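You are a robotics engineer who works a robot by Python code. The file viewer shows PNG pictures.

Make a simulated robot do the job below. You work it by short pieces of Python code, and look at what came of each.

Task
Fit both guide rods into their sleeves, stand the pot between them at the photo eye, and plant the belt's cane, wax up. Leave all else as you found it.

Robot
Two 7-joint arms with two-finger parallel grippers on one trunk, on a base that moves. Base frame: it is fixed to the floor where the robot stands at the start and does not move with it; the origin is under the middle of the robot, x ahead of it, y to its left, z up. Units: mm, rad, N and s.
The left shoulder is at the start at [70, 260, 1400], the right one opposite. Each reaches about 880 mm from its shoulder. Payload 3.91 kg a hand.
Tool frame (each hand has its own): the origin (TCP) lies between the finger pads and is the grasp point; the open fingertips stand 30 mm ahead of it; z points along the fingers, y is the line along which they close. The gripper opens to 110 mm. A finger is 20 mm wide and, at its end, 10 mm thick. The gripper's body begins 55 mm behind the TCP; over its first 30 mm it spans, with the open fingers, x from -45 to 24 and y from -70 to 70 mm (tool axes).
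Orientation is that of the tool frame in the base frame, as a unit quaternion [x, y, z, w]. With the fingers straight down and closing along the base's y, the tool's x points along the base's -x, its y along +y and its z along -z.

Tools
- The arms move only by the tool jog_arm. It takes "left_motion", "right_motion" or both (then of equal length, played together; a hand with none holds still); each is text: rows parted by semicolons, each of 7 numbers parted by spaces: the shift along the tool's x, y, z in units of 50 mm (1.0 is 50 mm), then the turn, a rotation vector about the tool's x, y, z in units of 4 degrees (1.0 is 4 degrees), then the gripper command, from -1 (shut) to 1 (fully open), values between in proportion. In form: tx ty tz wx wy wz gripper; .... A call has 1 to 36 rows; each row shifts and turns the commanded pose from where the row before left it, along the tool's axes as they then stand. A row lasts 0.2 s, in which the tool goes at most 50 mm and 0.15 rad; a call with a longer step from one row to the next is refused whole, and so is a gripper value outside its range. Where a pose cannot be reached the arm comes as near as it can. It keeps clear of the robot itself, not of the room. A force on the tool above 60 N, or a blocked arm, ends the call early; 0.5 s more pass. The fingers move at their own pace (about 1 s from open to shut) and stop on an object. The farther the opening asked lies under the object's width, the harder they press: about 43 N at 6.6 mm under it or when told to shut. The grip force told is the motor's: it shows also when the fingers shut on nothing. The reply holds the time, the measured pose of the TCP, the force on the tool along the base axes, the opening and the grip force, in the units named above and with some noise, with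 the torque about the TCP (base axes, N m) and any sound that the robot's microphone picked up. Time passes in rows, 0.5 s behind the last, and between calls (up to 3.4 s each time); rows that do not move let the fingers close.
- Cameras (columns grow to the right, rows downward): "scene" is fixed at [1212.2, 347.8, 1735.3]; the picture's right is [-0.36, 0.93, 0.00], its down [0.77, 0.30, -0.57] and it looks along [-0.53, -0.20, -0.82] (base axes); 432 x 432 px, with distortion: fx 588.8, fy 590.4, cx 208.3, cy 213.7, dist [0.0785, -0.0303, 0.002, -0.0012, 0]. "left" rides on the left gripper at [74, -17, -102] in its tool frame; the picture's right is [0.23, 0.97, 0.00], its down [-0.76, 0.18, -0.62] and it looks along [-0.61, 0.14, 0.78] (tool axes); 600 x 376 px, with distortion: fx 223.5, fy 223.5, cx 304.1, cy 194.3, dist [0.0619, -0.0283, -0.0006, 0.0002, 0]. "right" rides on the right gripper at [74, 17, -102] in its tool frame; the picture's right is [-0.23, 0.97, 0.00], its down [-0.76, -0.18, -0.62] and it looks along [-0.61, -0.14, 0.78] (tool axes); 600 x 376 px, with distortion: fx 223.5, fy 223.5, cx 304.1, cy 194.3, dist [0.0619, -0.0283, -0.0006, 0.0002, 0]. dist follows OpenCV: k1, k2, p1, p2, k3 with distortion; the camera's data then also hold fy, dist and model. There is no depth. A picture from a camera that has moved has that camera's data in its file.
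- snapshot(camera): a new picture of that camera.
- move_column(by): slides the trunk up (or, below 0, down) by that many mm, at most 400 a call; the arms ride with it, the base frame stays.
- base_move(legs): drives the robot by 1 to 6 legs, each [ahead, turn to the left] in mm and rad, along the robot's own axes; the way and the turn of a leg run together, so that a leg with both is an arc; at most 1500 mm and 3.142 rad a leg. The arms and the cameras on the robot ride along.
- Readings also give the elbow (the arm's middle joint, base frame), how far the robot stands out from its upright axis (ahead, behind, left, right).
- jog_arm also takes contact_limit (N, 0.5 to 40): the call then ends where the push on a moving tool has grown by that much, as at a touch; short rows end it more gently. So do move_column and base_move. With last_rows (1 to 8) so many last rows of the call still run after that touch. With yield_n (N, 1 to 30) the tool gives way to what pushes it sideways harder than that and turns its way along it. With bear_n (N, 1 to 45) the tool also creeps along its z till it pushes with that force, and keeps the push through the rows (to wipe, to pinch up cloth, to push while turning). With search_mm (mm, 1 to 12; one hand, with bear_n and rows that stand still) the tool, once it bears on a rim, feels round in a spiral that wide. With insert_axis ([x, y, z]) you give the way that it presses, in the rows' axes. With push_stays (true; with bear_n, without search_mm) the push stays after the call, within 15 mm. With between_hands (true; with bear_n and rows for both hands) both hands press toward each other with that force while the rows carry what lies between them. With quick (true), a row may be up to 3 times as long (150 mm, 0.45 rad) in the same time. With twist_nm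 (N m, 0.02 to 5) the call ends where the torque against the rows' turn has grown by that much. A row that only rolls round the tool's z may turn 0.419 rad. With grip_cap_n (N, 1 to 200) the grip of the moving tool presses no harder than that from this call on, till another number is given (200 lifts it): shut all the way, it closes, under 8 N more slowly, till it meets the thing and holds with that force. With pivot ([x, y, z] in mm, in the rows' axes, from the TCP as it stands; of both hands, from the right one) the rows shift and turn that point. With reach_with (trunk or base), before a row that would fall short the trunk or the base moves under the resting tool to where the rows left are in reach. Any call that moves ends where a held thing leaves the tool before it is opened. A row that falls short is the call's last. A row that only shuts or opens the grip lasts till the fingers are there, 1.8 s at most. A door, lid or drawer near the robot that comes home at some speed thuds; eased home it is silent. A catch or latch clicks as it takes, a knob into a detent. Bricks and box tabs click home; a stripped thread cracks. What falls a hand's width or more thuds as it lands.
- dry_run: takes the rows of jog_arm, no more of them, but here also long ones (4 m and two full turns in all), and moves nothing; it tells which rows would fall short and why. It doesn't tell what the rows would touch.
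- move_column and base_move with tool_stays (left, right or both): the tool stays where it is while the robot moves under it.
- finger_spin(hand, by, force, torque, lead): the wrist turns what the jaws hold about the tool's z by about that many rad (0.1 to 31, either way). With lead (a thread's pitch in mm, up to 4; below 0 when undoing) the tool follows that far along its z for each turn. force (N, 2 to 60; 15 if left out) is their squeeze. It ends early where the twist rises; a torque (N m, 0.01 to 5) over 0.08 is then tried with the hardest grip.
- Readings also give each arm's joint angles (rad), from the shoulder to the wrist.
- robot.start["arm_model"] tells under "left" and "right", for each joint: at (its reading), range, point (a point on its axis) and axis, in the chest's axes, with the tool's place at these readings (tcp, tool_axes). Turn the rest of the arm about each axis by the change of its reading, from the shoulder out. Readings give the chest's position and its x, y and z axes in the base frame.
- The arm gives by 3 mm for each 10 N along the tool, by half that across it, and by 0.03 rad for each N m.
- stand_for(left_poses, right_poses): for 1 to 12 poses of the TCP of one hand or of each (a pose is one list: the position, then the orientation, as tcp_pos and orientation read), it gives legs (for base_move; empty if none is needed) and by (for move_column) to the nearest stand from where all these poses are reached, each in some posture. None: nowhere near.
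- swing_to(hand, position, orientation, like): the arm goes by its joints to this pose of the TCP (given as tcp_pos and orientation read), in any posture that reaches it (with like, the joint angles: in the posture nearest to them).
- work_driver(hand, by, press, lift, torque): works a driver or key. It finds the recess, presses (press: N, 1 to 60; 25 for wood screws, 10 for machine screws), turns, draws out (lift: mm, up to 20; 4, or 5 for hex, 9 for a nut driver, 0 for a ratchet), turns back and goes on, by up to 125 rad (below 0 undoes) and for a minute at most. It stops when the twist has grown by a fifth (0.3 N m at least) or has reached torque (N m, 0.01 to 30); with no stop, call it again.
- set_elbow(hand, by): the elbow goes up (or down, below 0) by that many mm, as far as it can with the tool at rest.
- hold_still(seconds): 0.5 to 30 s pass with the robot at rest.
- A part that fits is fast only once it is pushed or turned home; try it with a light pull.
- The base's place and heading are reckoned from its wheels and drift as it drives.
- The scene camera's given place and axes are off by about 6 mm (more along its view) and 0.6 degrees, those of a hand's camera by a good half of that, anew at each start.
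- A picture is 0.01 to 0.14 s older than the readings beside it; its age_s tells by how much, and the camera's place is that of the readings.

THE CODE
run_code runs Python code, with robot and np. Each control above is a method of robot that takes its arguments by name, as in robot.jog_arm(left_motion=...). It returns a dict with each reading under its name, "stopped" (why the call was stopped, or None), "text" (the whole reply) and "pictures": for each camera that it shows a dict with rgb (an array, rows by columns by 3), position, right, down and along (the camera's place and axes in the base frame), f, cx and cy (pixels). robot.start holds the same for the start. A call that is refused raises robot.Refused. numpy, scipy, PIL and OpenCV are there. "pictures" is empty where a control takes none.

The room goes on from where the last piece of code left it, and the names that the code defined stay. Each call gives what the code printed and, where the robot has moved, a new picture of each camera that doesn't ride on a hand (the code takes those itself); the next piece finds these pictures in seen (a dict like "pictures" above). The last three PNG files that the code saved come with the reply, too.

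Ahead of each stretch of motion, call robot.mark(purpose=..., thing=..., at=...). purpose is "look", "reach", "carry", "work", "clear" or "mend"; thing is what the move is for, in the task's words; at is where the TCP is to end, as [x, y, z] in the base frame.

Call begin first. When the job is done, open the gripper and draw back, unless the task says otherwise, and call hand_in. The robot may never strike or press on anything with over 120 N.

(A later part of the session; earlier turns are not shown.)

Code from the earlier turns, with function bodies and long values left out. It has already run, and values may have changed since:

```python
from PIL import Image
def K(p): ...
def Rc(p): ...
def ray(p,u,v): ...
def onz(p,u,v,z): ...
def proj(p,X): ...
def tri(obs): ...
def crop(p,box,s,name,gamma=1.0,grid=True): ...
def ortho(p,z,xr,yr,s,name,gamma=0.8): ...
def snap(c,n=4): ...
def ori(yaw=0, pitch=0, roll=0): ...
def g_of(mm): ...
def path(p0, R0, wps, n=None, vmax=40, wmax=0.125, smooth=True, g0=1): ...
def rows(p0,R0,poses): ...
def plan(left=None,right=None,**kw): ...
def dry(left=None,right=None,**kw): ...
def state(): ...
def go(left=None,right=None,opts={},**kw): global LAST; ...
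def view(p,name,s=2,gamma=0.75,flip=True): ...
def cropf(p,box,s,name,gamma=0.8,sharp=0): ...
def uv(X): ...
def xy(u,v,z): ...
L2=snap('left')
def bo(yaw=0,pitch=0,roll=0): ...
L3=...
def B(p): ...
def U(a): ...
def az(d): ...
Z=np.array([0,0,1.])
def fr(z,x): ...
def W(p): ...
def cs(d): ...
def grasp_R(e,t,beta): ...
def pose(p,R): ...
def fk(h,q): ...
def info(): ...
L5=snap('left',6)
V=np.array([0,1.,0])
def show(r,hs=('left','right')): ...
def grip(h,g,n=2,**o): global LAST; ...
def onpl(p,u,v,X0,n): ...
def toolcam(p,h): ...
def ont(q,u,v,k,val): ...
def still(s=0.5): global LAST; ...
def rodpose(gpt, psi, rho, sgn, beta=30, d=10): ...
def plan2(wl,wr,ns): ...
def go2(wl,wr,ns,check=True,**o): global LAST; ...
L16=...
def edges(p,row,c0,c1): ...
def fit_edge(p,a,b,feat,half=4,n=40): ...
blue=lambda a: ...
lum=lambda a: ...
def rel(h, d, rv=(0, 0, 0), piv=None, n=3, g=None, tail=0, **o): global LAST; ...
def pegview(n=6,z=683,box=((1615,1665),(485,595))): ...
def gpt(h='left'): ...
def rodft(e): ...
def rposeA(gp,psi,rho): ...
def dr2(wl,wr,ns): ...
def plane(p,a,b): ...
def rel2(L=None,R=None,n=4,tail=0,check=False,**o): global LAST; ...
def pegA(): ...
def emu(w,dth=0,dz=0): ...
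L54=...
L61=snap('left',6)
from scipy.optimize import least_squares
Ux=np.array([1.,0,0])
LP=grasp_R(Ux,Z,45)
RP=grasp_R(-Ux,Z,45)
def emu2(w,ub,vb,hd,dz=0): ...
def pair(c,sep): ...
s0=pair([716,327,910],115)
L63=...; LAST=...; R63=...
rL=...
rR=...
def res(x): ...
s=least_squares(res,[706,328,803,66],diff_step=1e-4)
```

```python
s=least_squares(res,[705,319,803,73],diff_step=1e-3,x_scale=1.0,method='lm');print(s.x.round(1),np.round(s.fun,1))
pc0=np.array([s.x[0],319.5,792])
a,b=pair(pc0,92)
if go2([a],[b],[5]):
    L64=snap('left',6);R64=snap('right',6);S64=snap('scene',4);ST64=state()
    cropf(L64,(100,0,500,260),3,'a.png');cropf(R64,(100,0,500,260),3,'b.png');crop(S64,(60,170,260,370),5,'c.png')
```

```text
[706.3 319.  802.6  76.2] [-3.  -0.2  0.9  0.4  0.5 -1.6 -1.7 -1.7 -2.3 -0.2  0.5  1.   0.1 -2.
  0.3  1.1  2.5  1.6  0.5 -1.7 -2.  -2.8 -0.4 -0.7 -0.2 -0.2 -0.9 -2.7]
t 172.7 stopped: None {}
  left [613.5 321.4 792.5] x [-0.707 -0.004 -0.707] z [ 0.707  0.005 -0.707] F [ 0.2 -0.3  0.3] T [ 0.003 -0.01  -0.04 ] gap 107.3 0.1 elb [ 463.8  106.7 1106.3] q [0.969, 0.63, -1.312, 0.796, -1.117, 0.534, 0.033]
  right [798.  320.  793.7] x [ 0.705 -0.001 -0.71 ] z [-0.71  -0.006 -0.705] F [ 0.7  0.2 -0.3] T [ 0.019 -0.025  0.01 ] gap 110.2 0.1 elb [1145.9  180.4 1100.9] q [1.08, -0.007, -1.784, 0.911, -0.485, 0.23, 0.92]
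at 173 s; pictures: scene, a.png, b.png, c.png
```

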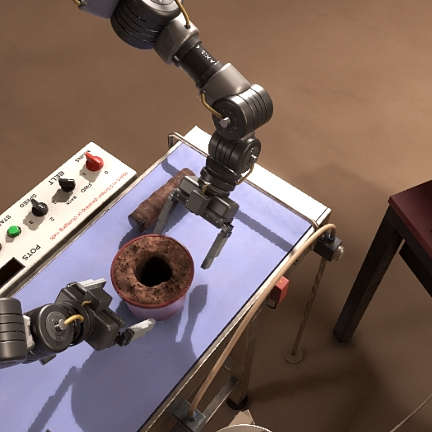

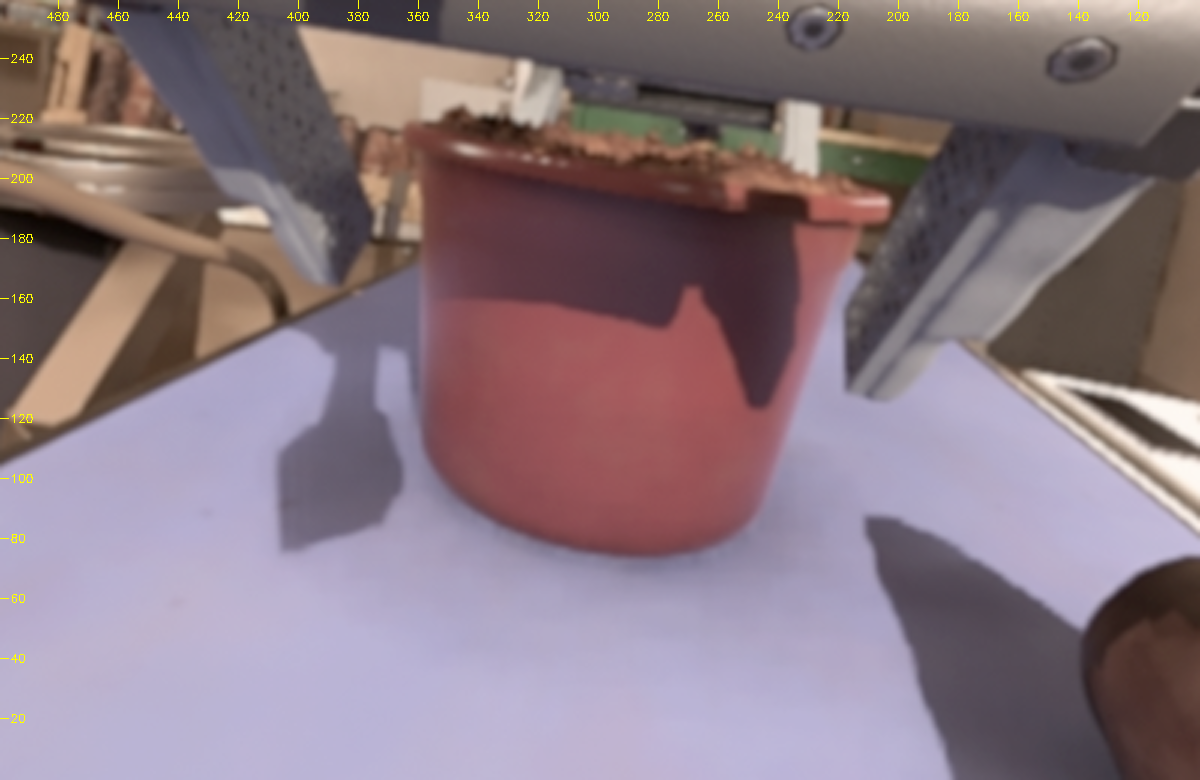

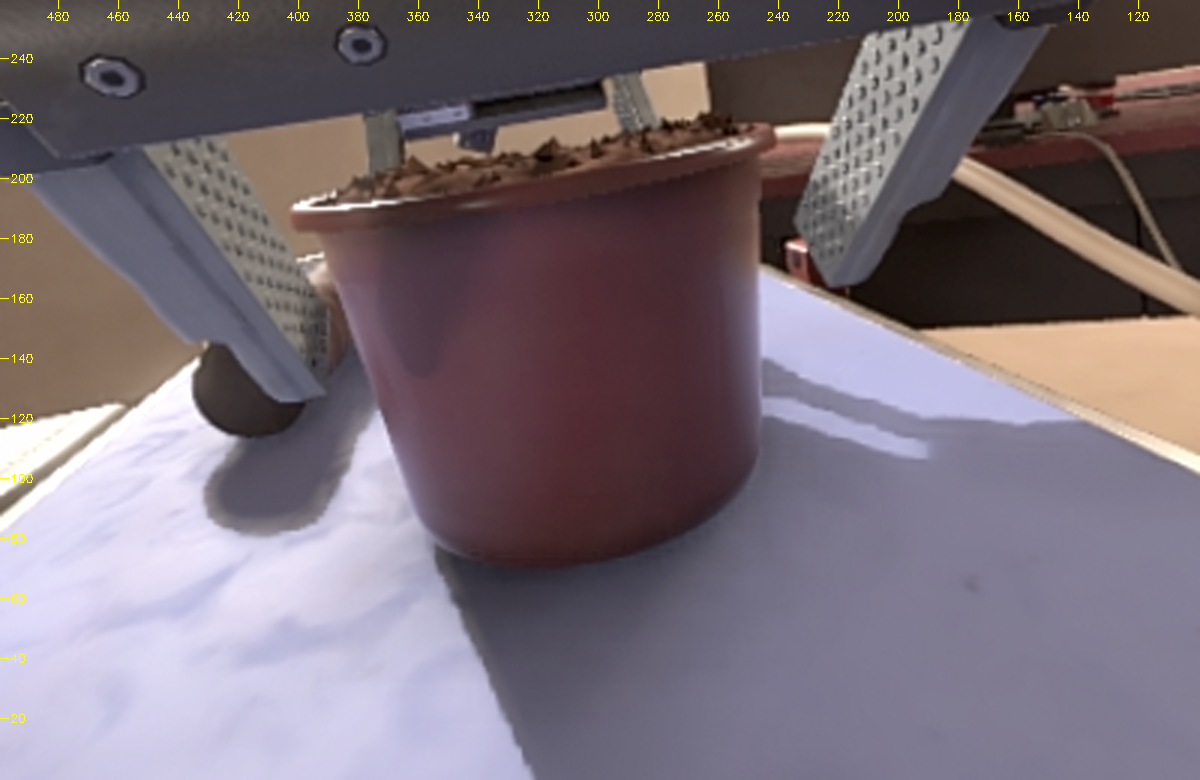

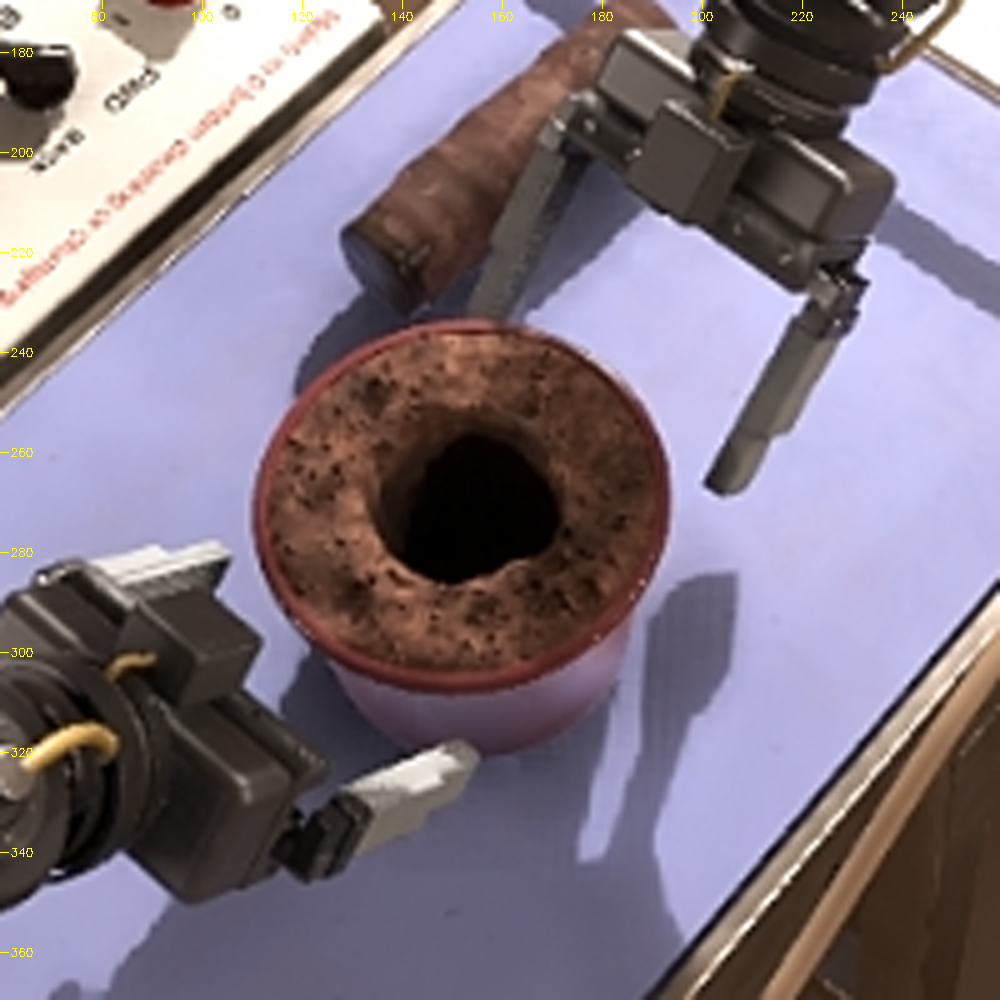

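```python
def fitwall(obs,x0):
    def rs(x):
        r=[]
        for p,pts in obs:
            q=B(p);o=q['position']
            for a,b in pts:
                d=ray(q,a,b);t=np.linspace(100,400,3000);X=o+d*t[:,None]
                r.append((np.linalg.norm(X[:,:2]-x[:2],axis=1)-x[2]-x[3]*(X[:,2]-780)).min())
        return r
    s=least_squares(rs,x0,diff_step=1e-4);print(s.x.round(2),np.round(s.fun,1));return s.x
wl_=[(359.3,190),(359.5,150),(358.5,118),(217,172),(230,133),(243,98)];wr_=[(388,170),(374,125),(362,92),(246.2,190),(246,150),(246.3,115)]
xw=fitwall([(L64,wl_),(R64,wr_)],[706,319,67,0.135])
print([onpl(R64,a,b,[xw[0]+25,0,0],Ux) for a,b in [(402.5,188),(241,213),(398,182.5)]],[onpl(L64,a,b,[xw[0]-25,0,0],Ux) for a,b in [(364,213),(202.5,190)]])
```

```text
[7.0762e+02 3.2125e+02 6.6560e+01 1.3000e-01] [-0.6 -0.5 -1.6  1.   1.8  1.4 -2.6 -0.8 -0.9  1.2  1.1  0.4]
[array([732.6, 253.5, 799.2]), array([732.6, 391.4, 795.7]), array([732.6, 255.9, 794.2])] [array([682.6, 388.9, 795.1]), array([682.6, 249.7, 799.4])]
at 173 s; pictures: none, as the robot has not moved
```

```python
go2([(W([707.6-71,320,792]),LP,1)],[(W([707.6+69,322.2,792]),RP,1)],[3],contact_limit=8)
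if not LAST['stopped']:
    rel2(dict(d=[7,0,0]),dict(d=[-7,0,0]),n=5,contact_limit=12)
L65=snap('left',4);R65=snap('right',4)
cropf(L65,(100,0,500,260),3,'a.png');cropf(R65,(100,0,500,260),3,'b.png');
```

```text
t 174.2 stopped: None {}
  left [636.9 318.9 791.9] x [-0.706  0.003 -0.708] z [ 0.708  0.    -0.706] F [-0.1  0.6  0. ] T [-0.003 -0.022  0.   ] gap 107.3 0.1 elb [ 461.8  102.9 1098.2] q [0.941, 0.623, -1.267, 0.874, -1.101, 0.466, 0.084]
  right [777.8 321.5 791.4] x [ 0.71  -0.001 -0.704] z [-0.704  0.004 -0.71 ] F [ 0.   0.2 -0.3] T [ 0.003 -0.01   0.04 ] gap 110.2 0.0 elb [1118.   176.7 1096.6] q [1.073, -0.079, -1.785, 0.824, -0.489, 0.237, 0.922]
t 175.5 stopped: None {}
  left [639.  320.4 792.8] x [-0.711 -0.004 -0.703] z [ 0.703  0.006 -0.711] F [-6.5  2.8 -0.7] T [0.001 0.126 0.18 ] gap 107.9 2.3 elb [ 462.2  100.8 1096.3] q [0.935, 0.623, -1.258, 0.883, -1.096, 0.45, 0.099]
  right [774.2 320.  791.2] x [ 0.712 -0.003 -0.702] z [-0.702 -0.001 -0.712] F [ 8.5 -3.1  1.8] T [-0.111 -0.015  0.18 ] gap 110.2 0.2 elb [1114.6  176.  1096.9] q [1.073, -0.093, -1.789, 0.803, -0.496, 0.248, 0.92]
at 175 s; pictures: scene, a.png, b.png
```

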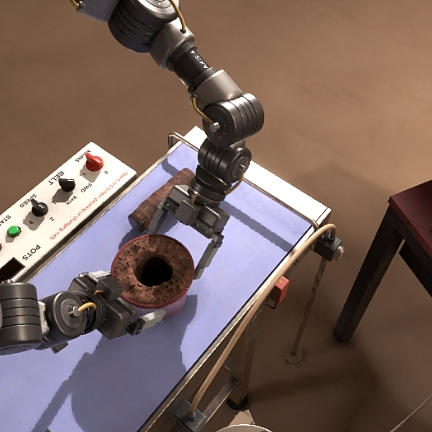

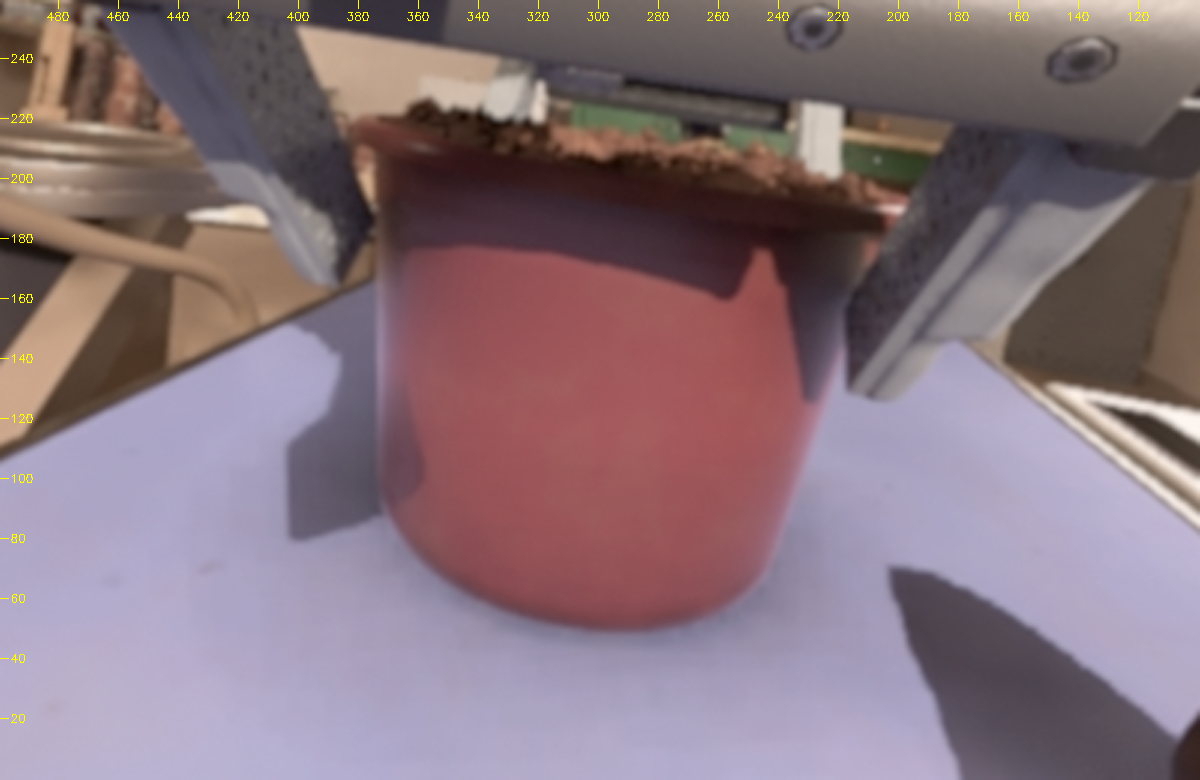

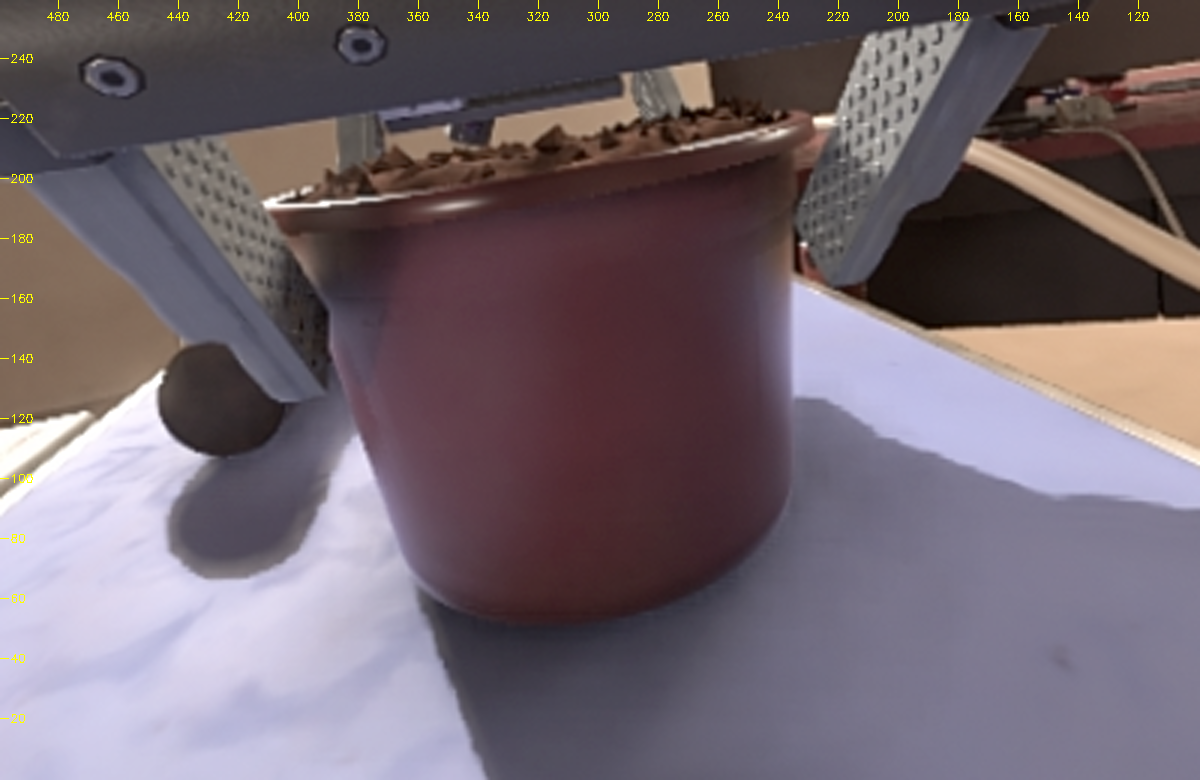

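```python
robot.mark(purpose='carry',thing='pot',at=W([1072,293,793]).round().tolist())
rel2(dict(d=[2.5,0.8,0]),dict(d=[-2.5,-0.8,0]),n=2)
rel2(dict(d=[0,0,20]),dict(d=[0,0,20]),n=5,tail=2)
L66=snap('left',6);R66=snap('right',4)
cropf(L66,(100,0,500,260),3,'a.png');cropf(R66,(100,0,500,260),3,'b.png');
```

```text
t 176.1 stopped: None {}
  left [639.2 320.9 792.8] x [-0.714 -0.004 -0.7  ] z [ 0.7    0.006 -0.714] F [-11.9   1.    0.1] T [-0.014  0.174 -0.01 ] gap 108.2 3.6 elb [ 463.1  102.5 1096.7] q [0.939, 0.62, -1.258, 0.881, -1.098, 0.445, 0.101]
  right [774.  320.5 791.1] x [ 0.714 -0.001 -0.7  ] z [-0.7   -0.004 -0.714] F [11.6 -3.1  2.8] T [-0.086 -0.091  0.14 ] gap 110.2 0.2 elb [1112.5  173.8 1097.9] q [1.075, -0.096, -1.789, 0.798, -0.499, 0.25, 0.92]
t 177.6 stopped: None {'left_mean force': [-9.73, 5.16, -1.8], 'right_mean force': [10.15, -5.15, -3.15]}
  left [639.2 320.9 809.9] x [-0.715 -0.003 -0.699] z [ 0.699  0.005 -0.715] F [-10.6   1.7  -2.6] T [-0.004  0.24   0.09 ] gap 108.3 3.7 elb [ 452.3   98.  1104.6] q [0.941, 0.658, -1.22, 0.974, -1.117, 0.405, 0.15]
  right [772.7 320.1 808.3] x [ 0.722 -0.004 -0.691] z [-0.691 -0.    -0.722] F [10.4 -1.  -2. ] T [ 0.004 -0.24   0.16 ] gap 110.2 0.5 elb [1122.3  182.8 1105.8] q [1.103, -0.066, -1.763, 0.887, -0.531, 0.195, 0.946]
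at 178 s; pictures: scene, a.png, b.png
```

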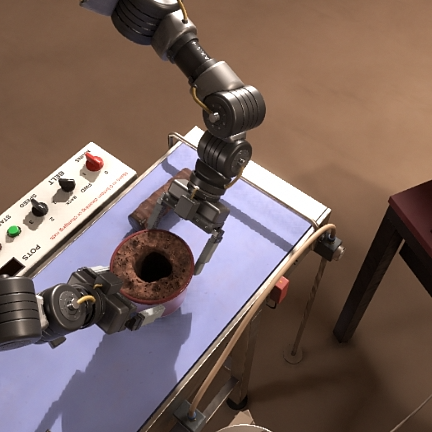

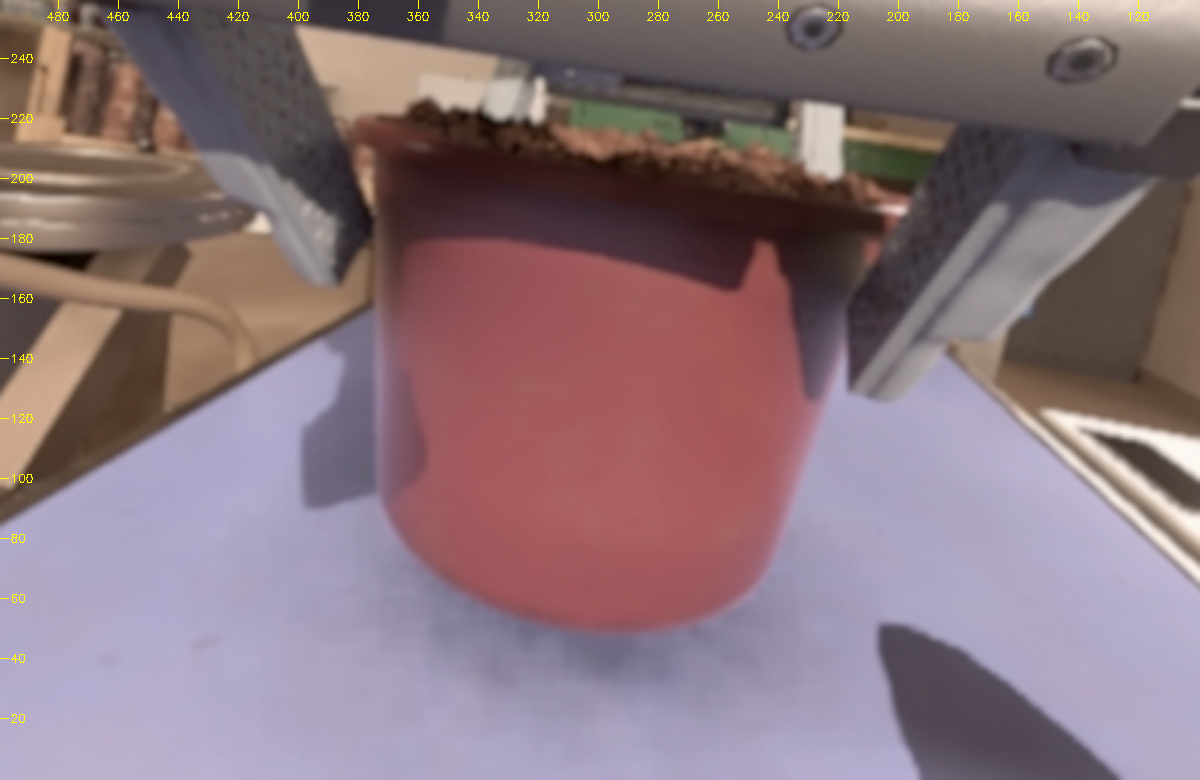

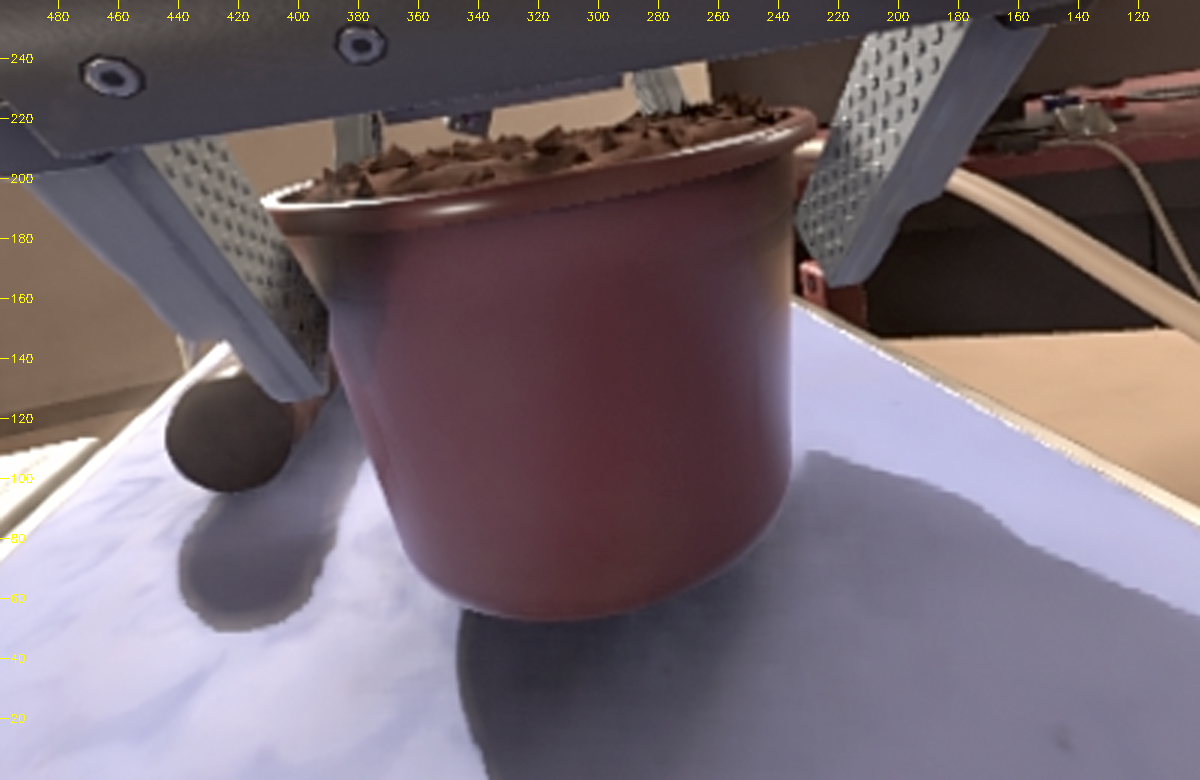

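```python
def both(d,vmax=26,sq=0,**o):
    global LAST
    a={}
    for h,sg in (('left',1),('right',-1)):
        p,R=state()[h];n=int(np.ceil(np.linalg.norm(d)/vmax))+2
        a[h+'_motion']=rows(p,R,path(p,R,[(p+W(np.array(d,float)+sg*sq*Ux),R,1)],n=n))
    t=robot.dry_run(**a)['text']
    if 'every row' not in t: print(t);return
    LAST=robot.jog_arm(**a,**o);show(LAST);return LAST
both([258,-28,2])
L67=snap('left',6);R67=snap('right',6)
cropf(L67,(0,0,600,260),2.4,'a.png');cropf(R67,(0,0,600,260),2.4,'b.png');ortho(B(R67),722,(850,1150),(100,500),3,'c.png');
```

```text
t 180.5 stopped: None {}
  left [899.4 290.7 817.2] x [-0.715 -0.005 -0.699] z [ 0.699  0.004 -0.715] F [-12.1   1.7  -1.6] T [-0.039  0.187  0.15 ] gap 108.5 5.4 elb [ 558.8  114.1 1041.2] q [0.826, 0.339, -1.138, 1.297, -0.977, -0.07, 0.548]
  right [1030.7  293.   804.1] x [ 0.72  -0.003 -0.694] z [-0.694  0.001 -0.72 ] F [11.4 -1.5 -4.2] T [ 0.061 -0.285  0.1  ] gap 110.2 0.6 elb [1359.4  152.2 1132. ] q [1.127, 0.578, -1.831, 1.445, -0.452, 0.218, 0.831]
at 181 s; pictures: scene, a.png, b.png, c.png
```

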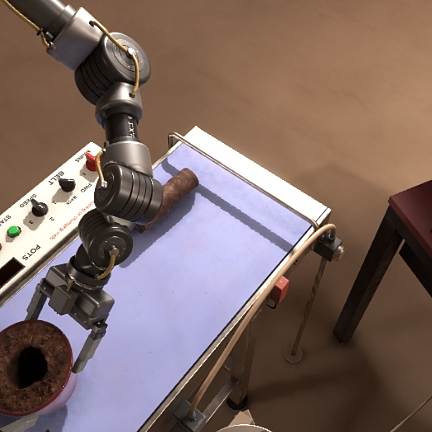

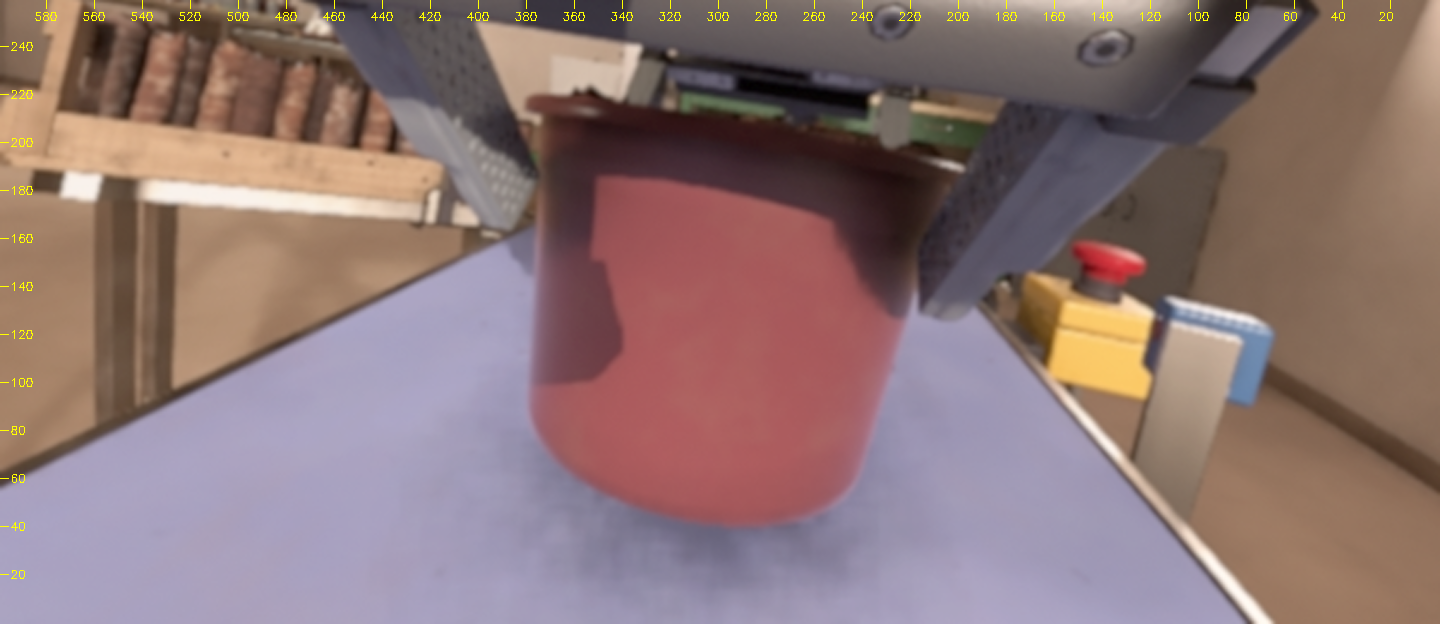

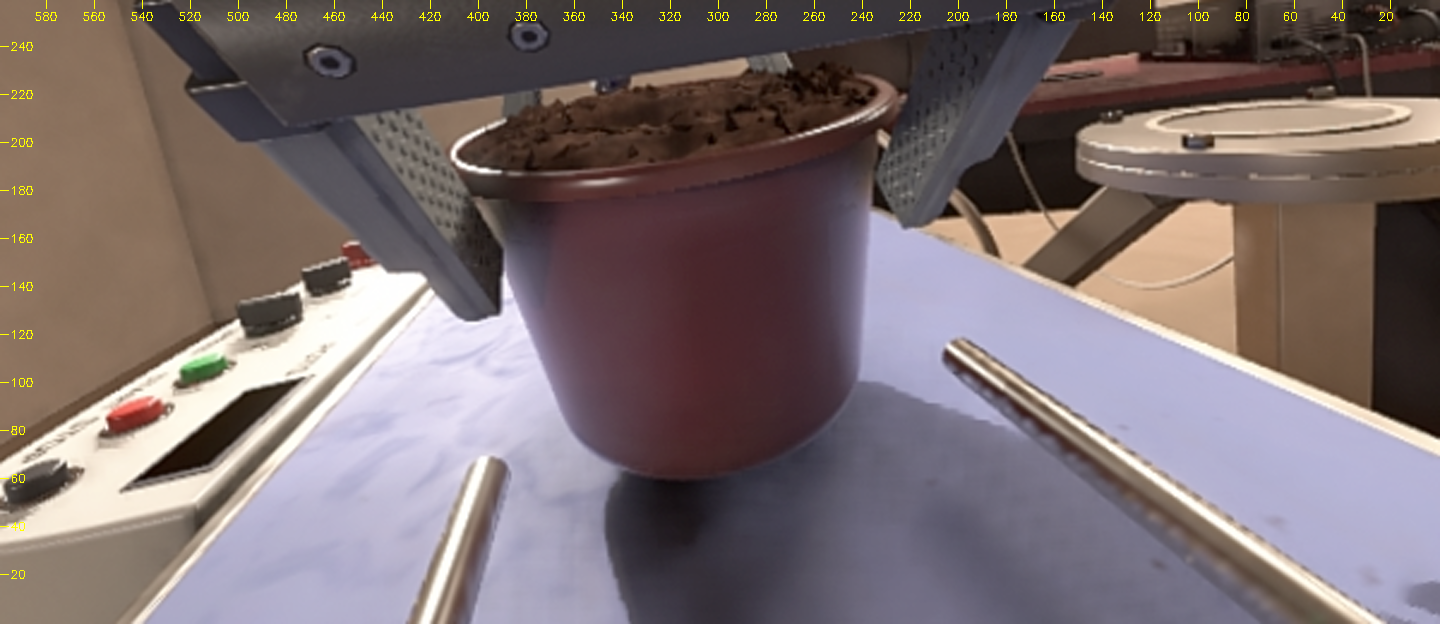

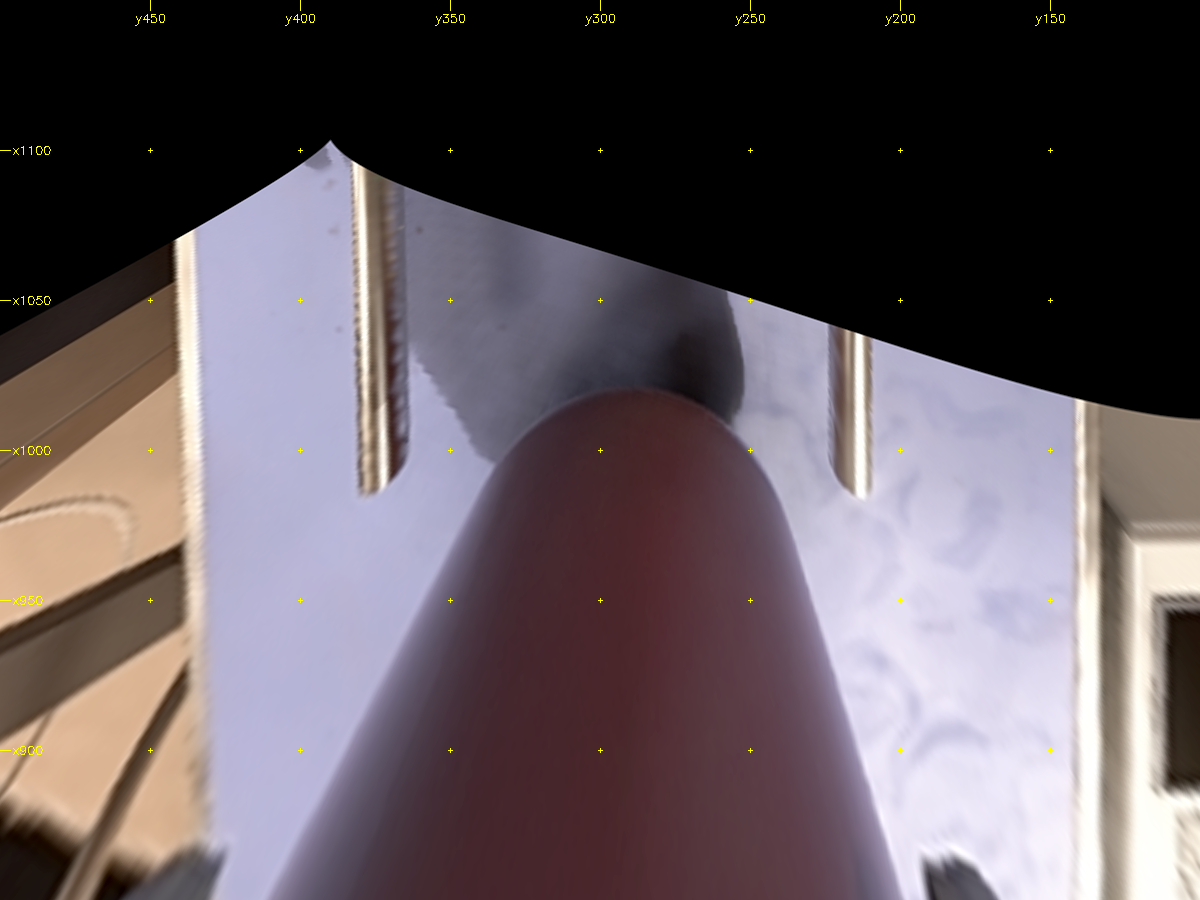

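```python
def both2(wl,wr,n=None,vmax=22,**o):
    # offsets in the belt frame, laid out in the commanded tool axes
    global LAST
    a={}
    if n is None: n=int(np.ceil(np.linalg.norm(wl[-1])/vmax))+2
    for h,R,w in (('left',LP,wl),('right',RP,wr)):
        a[h+'_motion']=rows(np.zeros(3),R,path(np.zeros(3),R,[(W(d),R,1) for d in w],n=n))
    t=robot.dry_run(**a)['text']
    if 'every row' not in t: print(t);return
    LAST=robot.jog_arm(**a,**o);show(LAST);return LAST
both2([[50,3.5,-5],[161,3.5,-5]],[[50,2.2,6.5],[162,2.2,6.5]])
L68=snap('left',6);R68=snap('right',6)
cropf(L68,(0,0,600,260),2.4,'a.png');cropf(R68,(0,0,600,260),2.4,'b.png');
a=ortho(B(R68),728,(980,1260),(180,420),2.5,'c.png');b=ortho(B(L68),728,(980,1260),(180,420),2.5,'c.png');Image.fromarray(np.hstack([a,b])).save('c.png')
```

```text
t 182.9 stopped: None {}
  left [1060.5  292.9  806.2] x [-0.718 -0.007 -0.696] z [ 0.696  0.004 -0.718] F [-10.3   3.1  -4.2] T [-0.083  0.257  0.19 ] gap 108.9 6.5 elb [ 704.6  136.8 1047.3] q [0.874, -0.049, -1.211, 0.935, -0.874, -0.133, 0.525]
  right [1193.3  294.4  813.5] x [ 0.717 -0.002 -0.698] z [-0.698 -0.    -0.717] F [ 9.8 -2.4 -1.9] T [ 0.027 -0.181  0.27 ] gap 110.2 0.2 elb [1437.8  109.4 1164.4] q [1.175, 0.829, -1.895, 1.368, -0.476, 0.504, 0.644]
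at 183 s; pictures: scene, a.png, b.png, c.png
```

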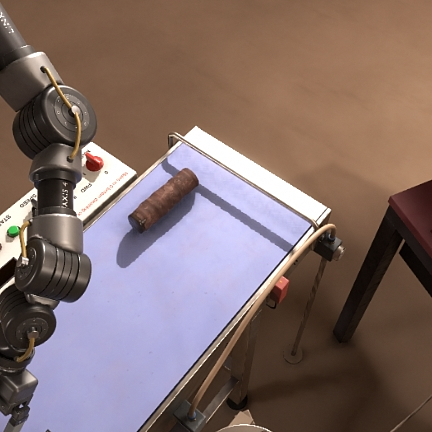

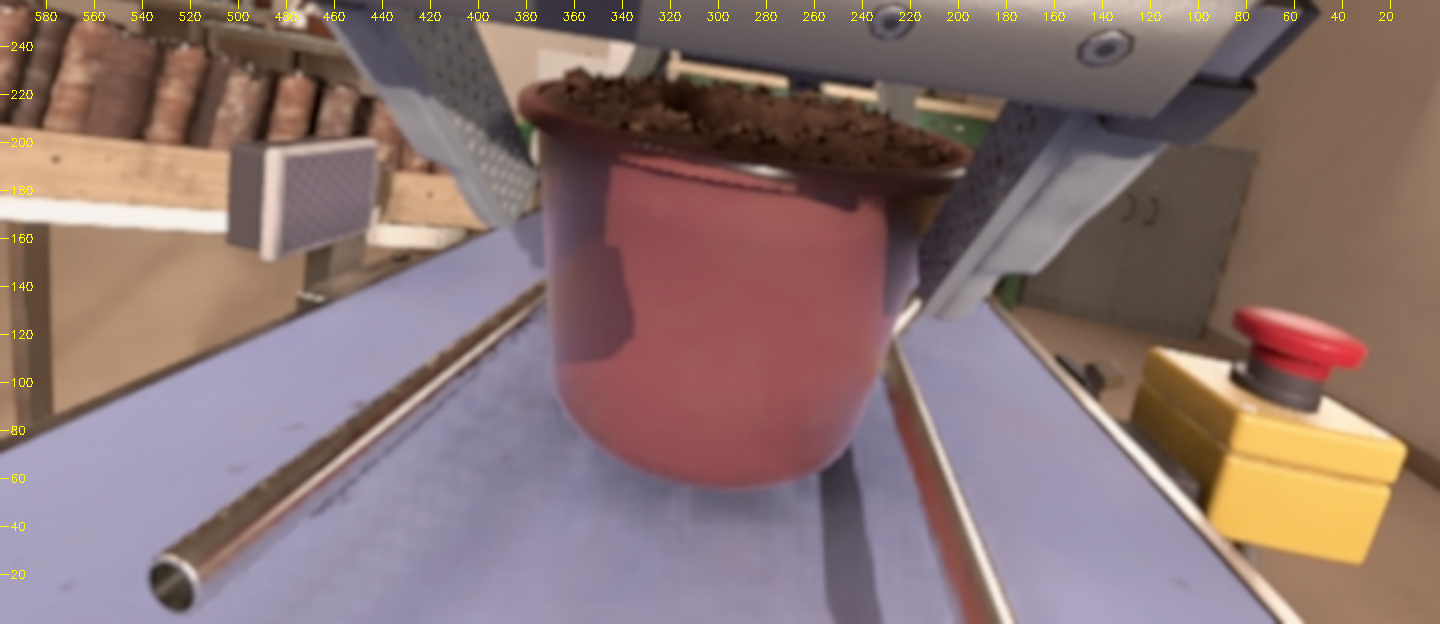

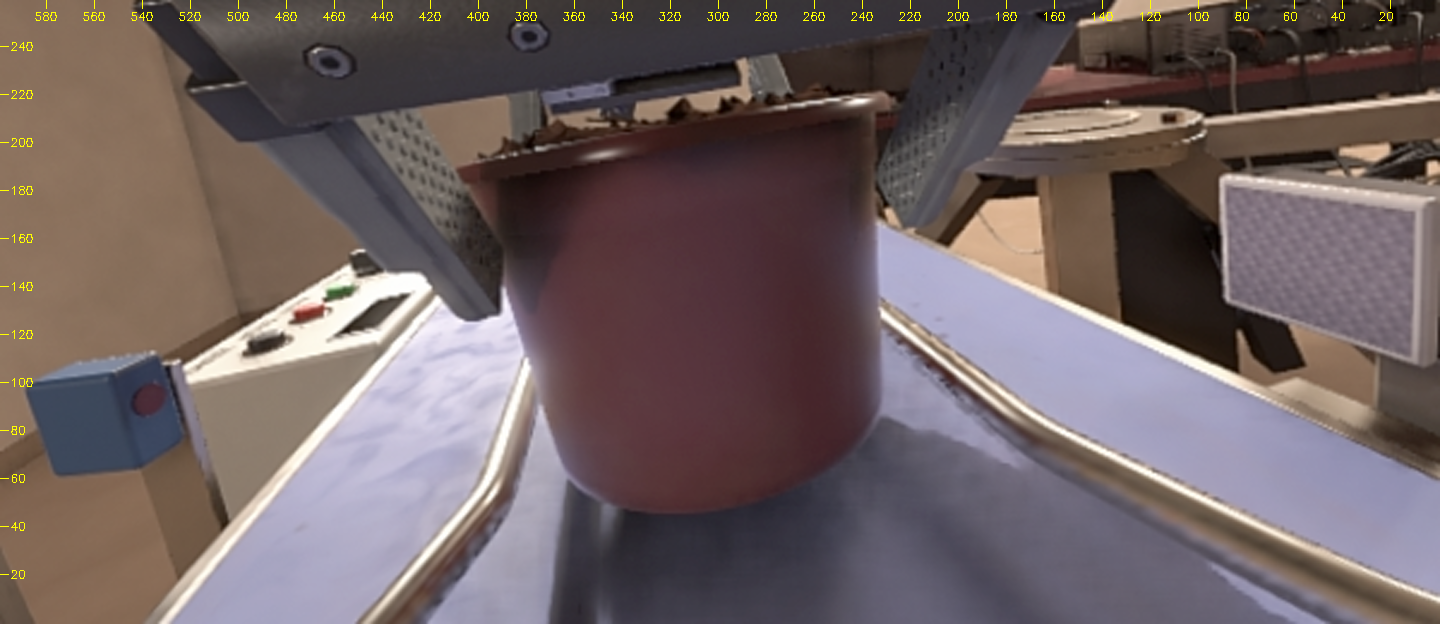

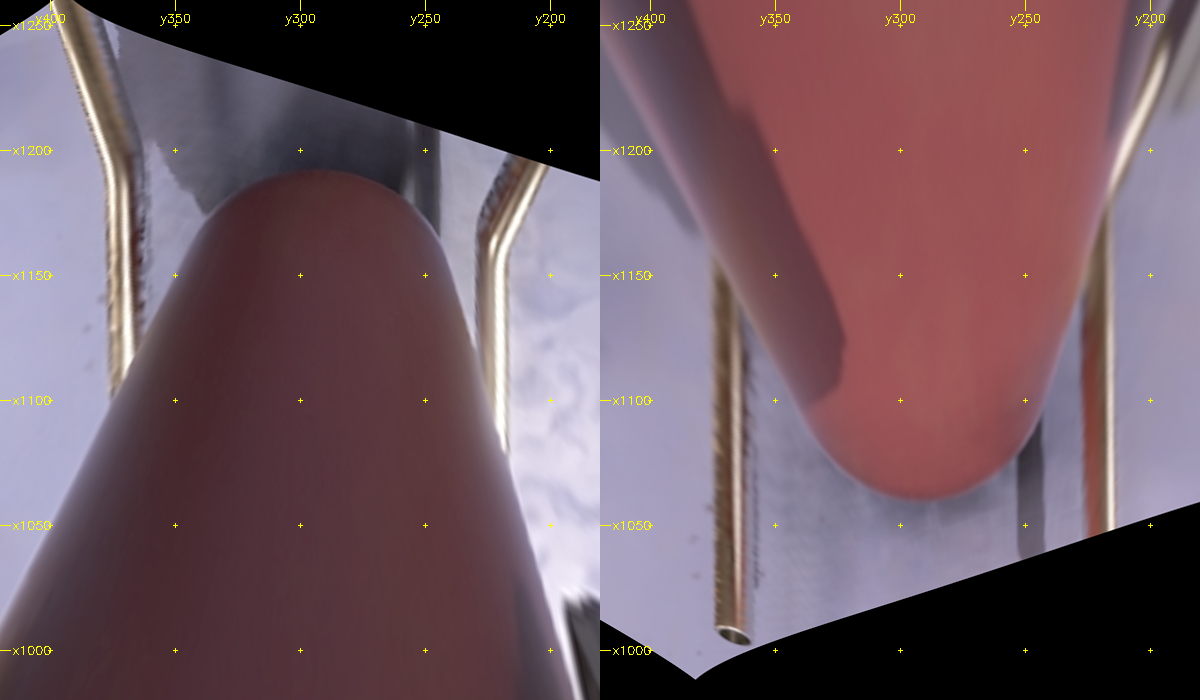

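```python
rf=tri([(B(R68),50,152),(B(L68),463,179)]);ln=onpl(R68,537,93,[0,0,745],Z);ln2=onpl(R68,537,93,[0,72,0],V);print(rf,ln,ln2)
ln=(ln+ln2)/2;print('beam u at lane',ln[0]+(rf[0][0]-ln[0])*(295.5-ln[1])/(rf[0][1]-ln[1]))
```

```text
(array([1170.7,  499. ,  741.8]), [0.8, 0.8]) [1074.7   76.   745. ] [1070.    72.   743.2]
beam u at lane 1123.607705882353
at 183 s; pictures: none, as the robot has not moved
```

```python
import inspect
state()
ps=snap('scene',3)
crop(ps,(0,0,432,432),2,'scene.png')
```

```text
at 183 s; pictures: scene.png
```

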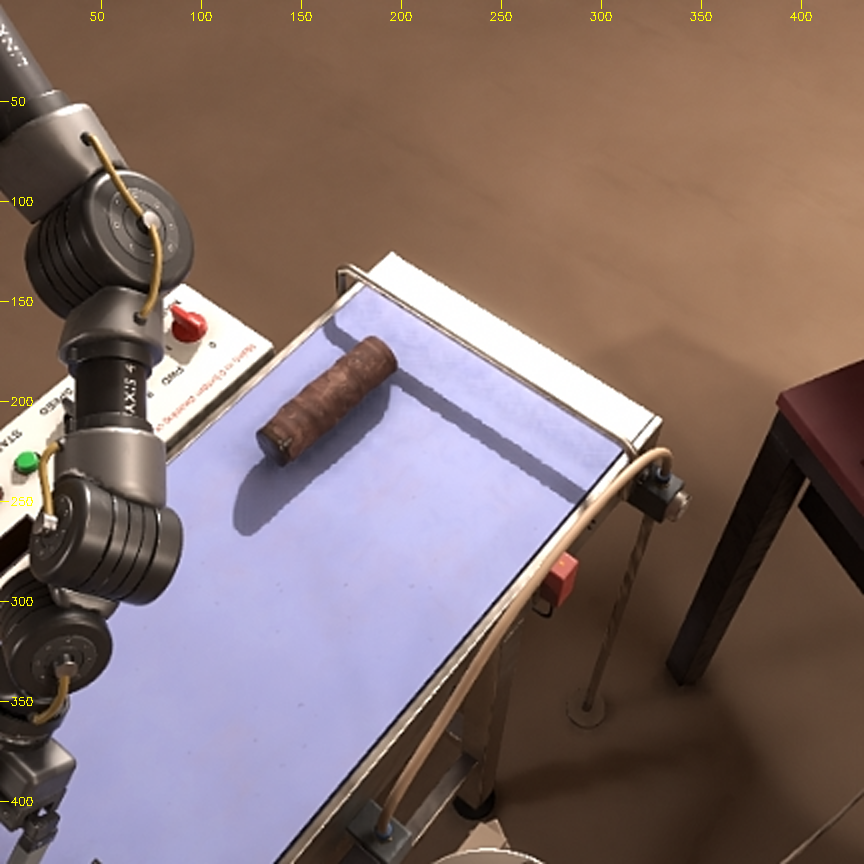

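```python
info()
pl=snap('left',4);pr=snap('right',4)
cropf(pl,(0,0,600,376),2,'l.png');cropf(pr,(0,0,600,376),2,'r.png')
```

```text
base [ 926.3 -224.8    0. ] 91.3 chest z 1280.1
left [1060.5  292.9  806.2] x [-0.718 -0.007 -0.696] z [ 0.696  0.004 -0.718] F [-10.3   3.1  -4.2] T [-0.083  0.257  0.19 ] gap 108.9 6.5
right [1193.3  294.4  813.5] x [ 0.717 -0.002 -0.698] z [-0.698 -0.    -0.717] F [ 9.8 -2.4 -1.9] T [ 0.027 -0.181  0.27 ] gap 110.2 0.2
at 183 s; pictures: l.png, r.png
```

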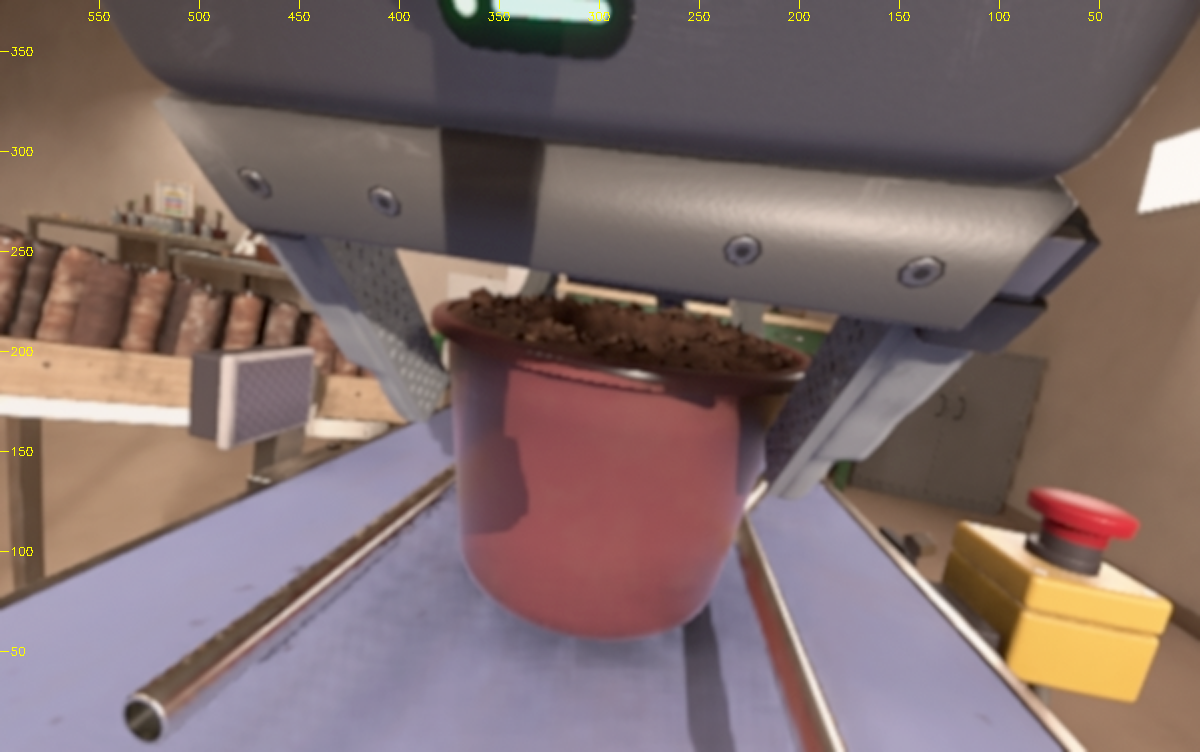

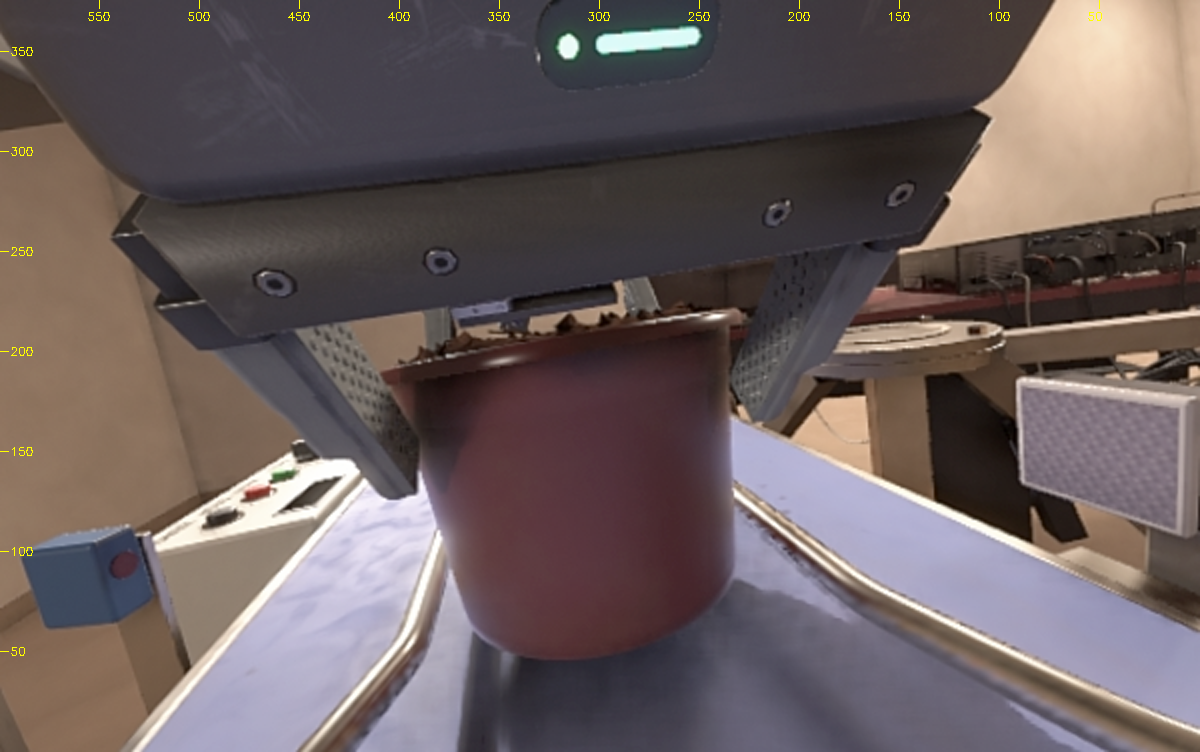

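```python
robot.mark(purpose='carry',thing='pot',at=W([1058,294,791]).round().tolist())
both2([[-3,1,-15]],[[-3,1,-23]],n=6)
pl=snap('left',4);pr=snap('right',4)
cropf(pl,(0,0,600,376),2,'l.png');cropf(pr,(0,0,600,376),2,'r.png')
```

```text
t 184.4 stopped: None {}
  left [1057.5  295.   794.5] x [-0.718 -0.004 -0.696] z [ 0.696  0.002 -0.718] F [-10.5   2.4  -2.5] T [0.015 0.215 0.06 ] gap 108.9 6.1 elb [ 710.7  132.4 1046.5] q [0.869, -0.061, -1.223, 0.878, -0.855, -0.099, 0.485]
  right [1189.8  295.   791.7] x [ 0.716 -0.003 -0.698] z [-0.698  0.002 -0.716] F [10.6 -1.4 -2.2] T [ 0.055 -0.203  0.12 ] gap 110.3 0.1 elb [1428.4  114.8 1149.1] q [1.133, 0.794, -1.894, 1.304, -0.454, 0.518, 0.627]
at 184 s; pictures: scene, l.png, r.png
```

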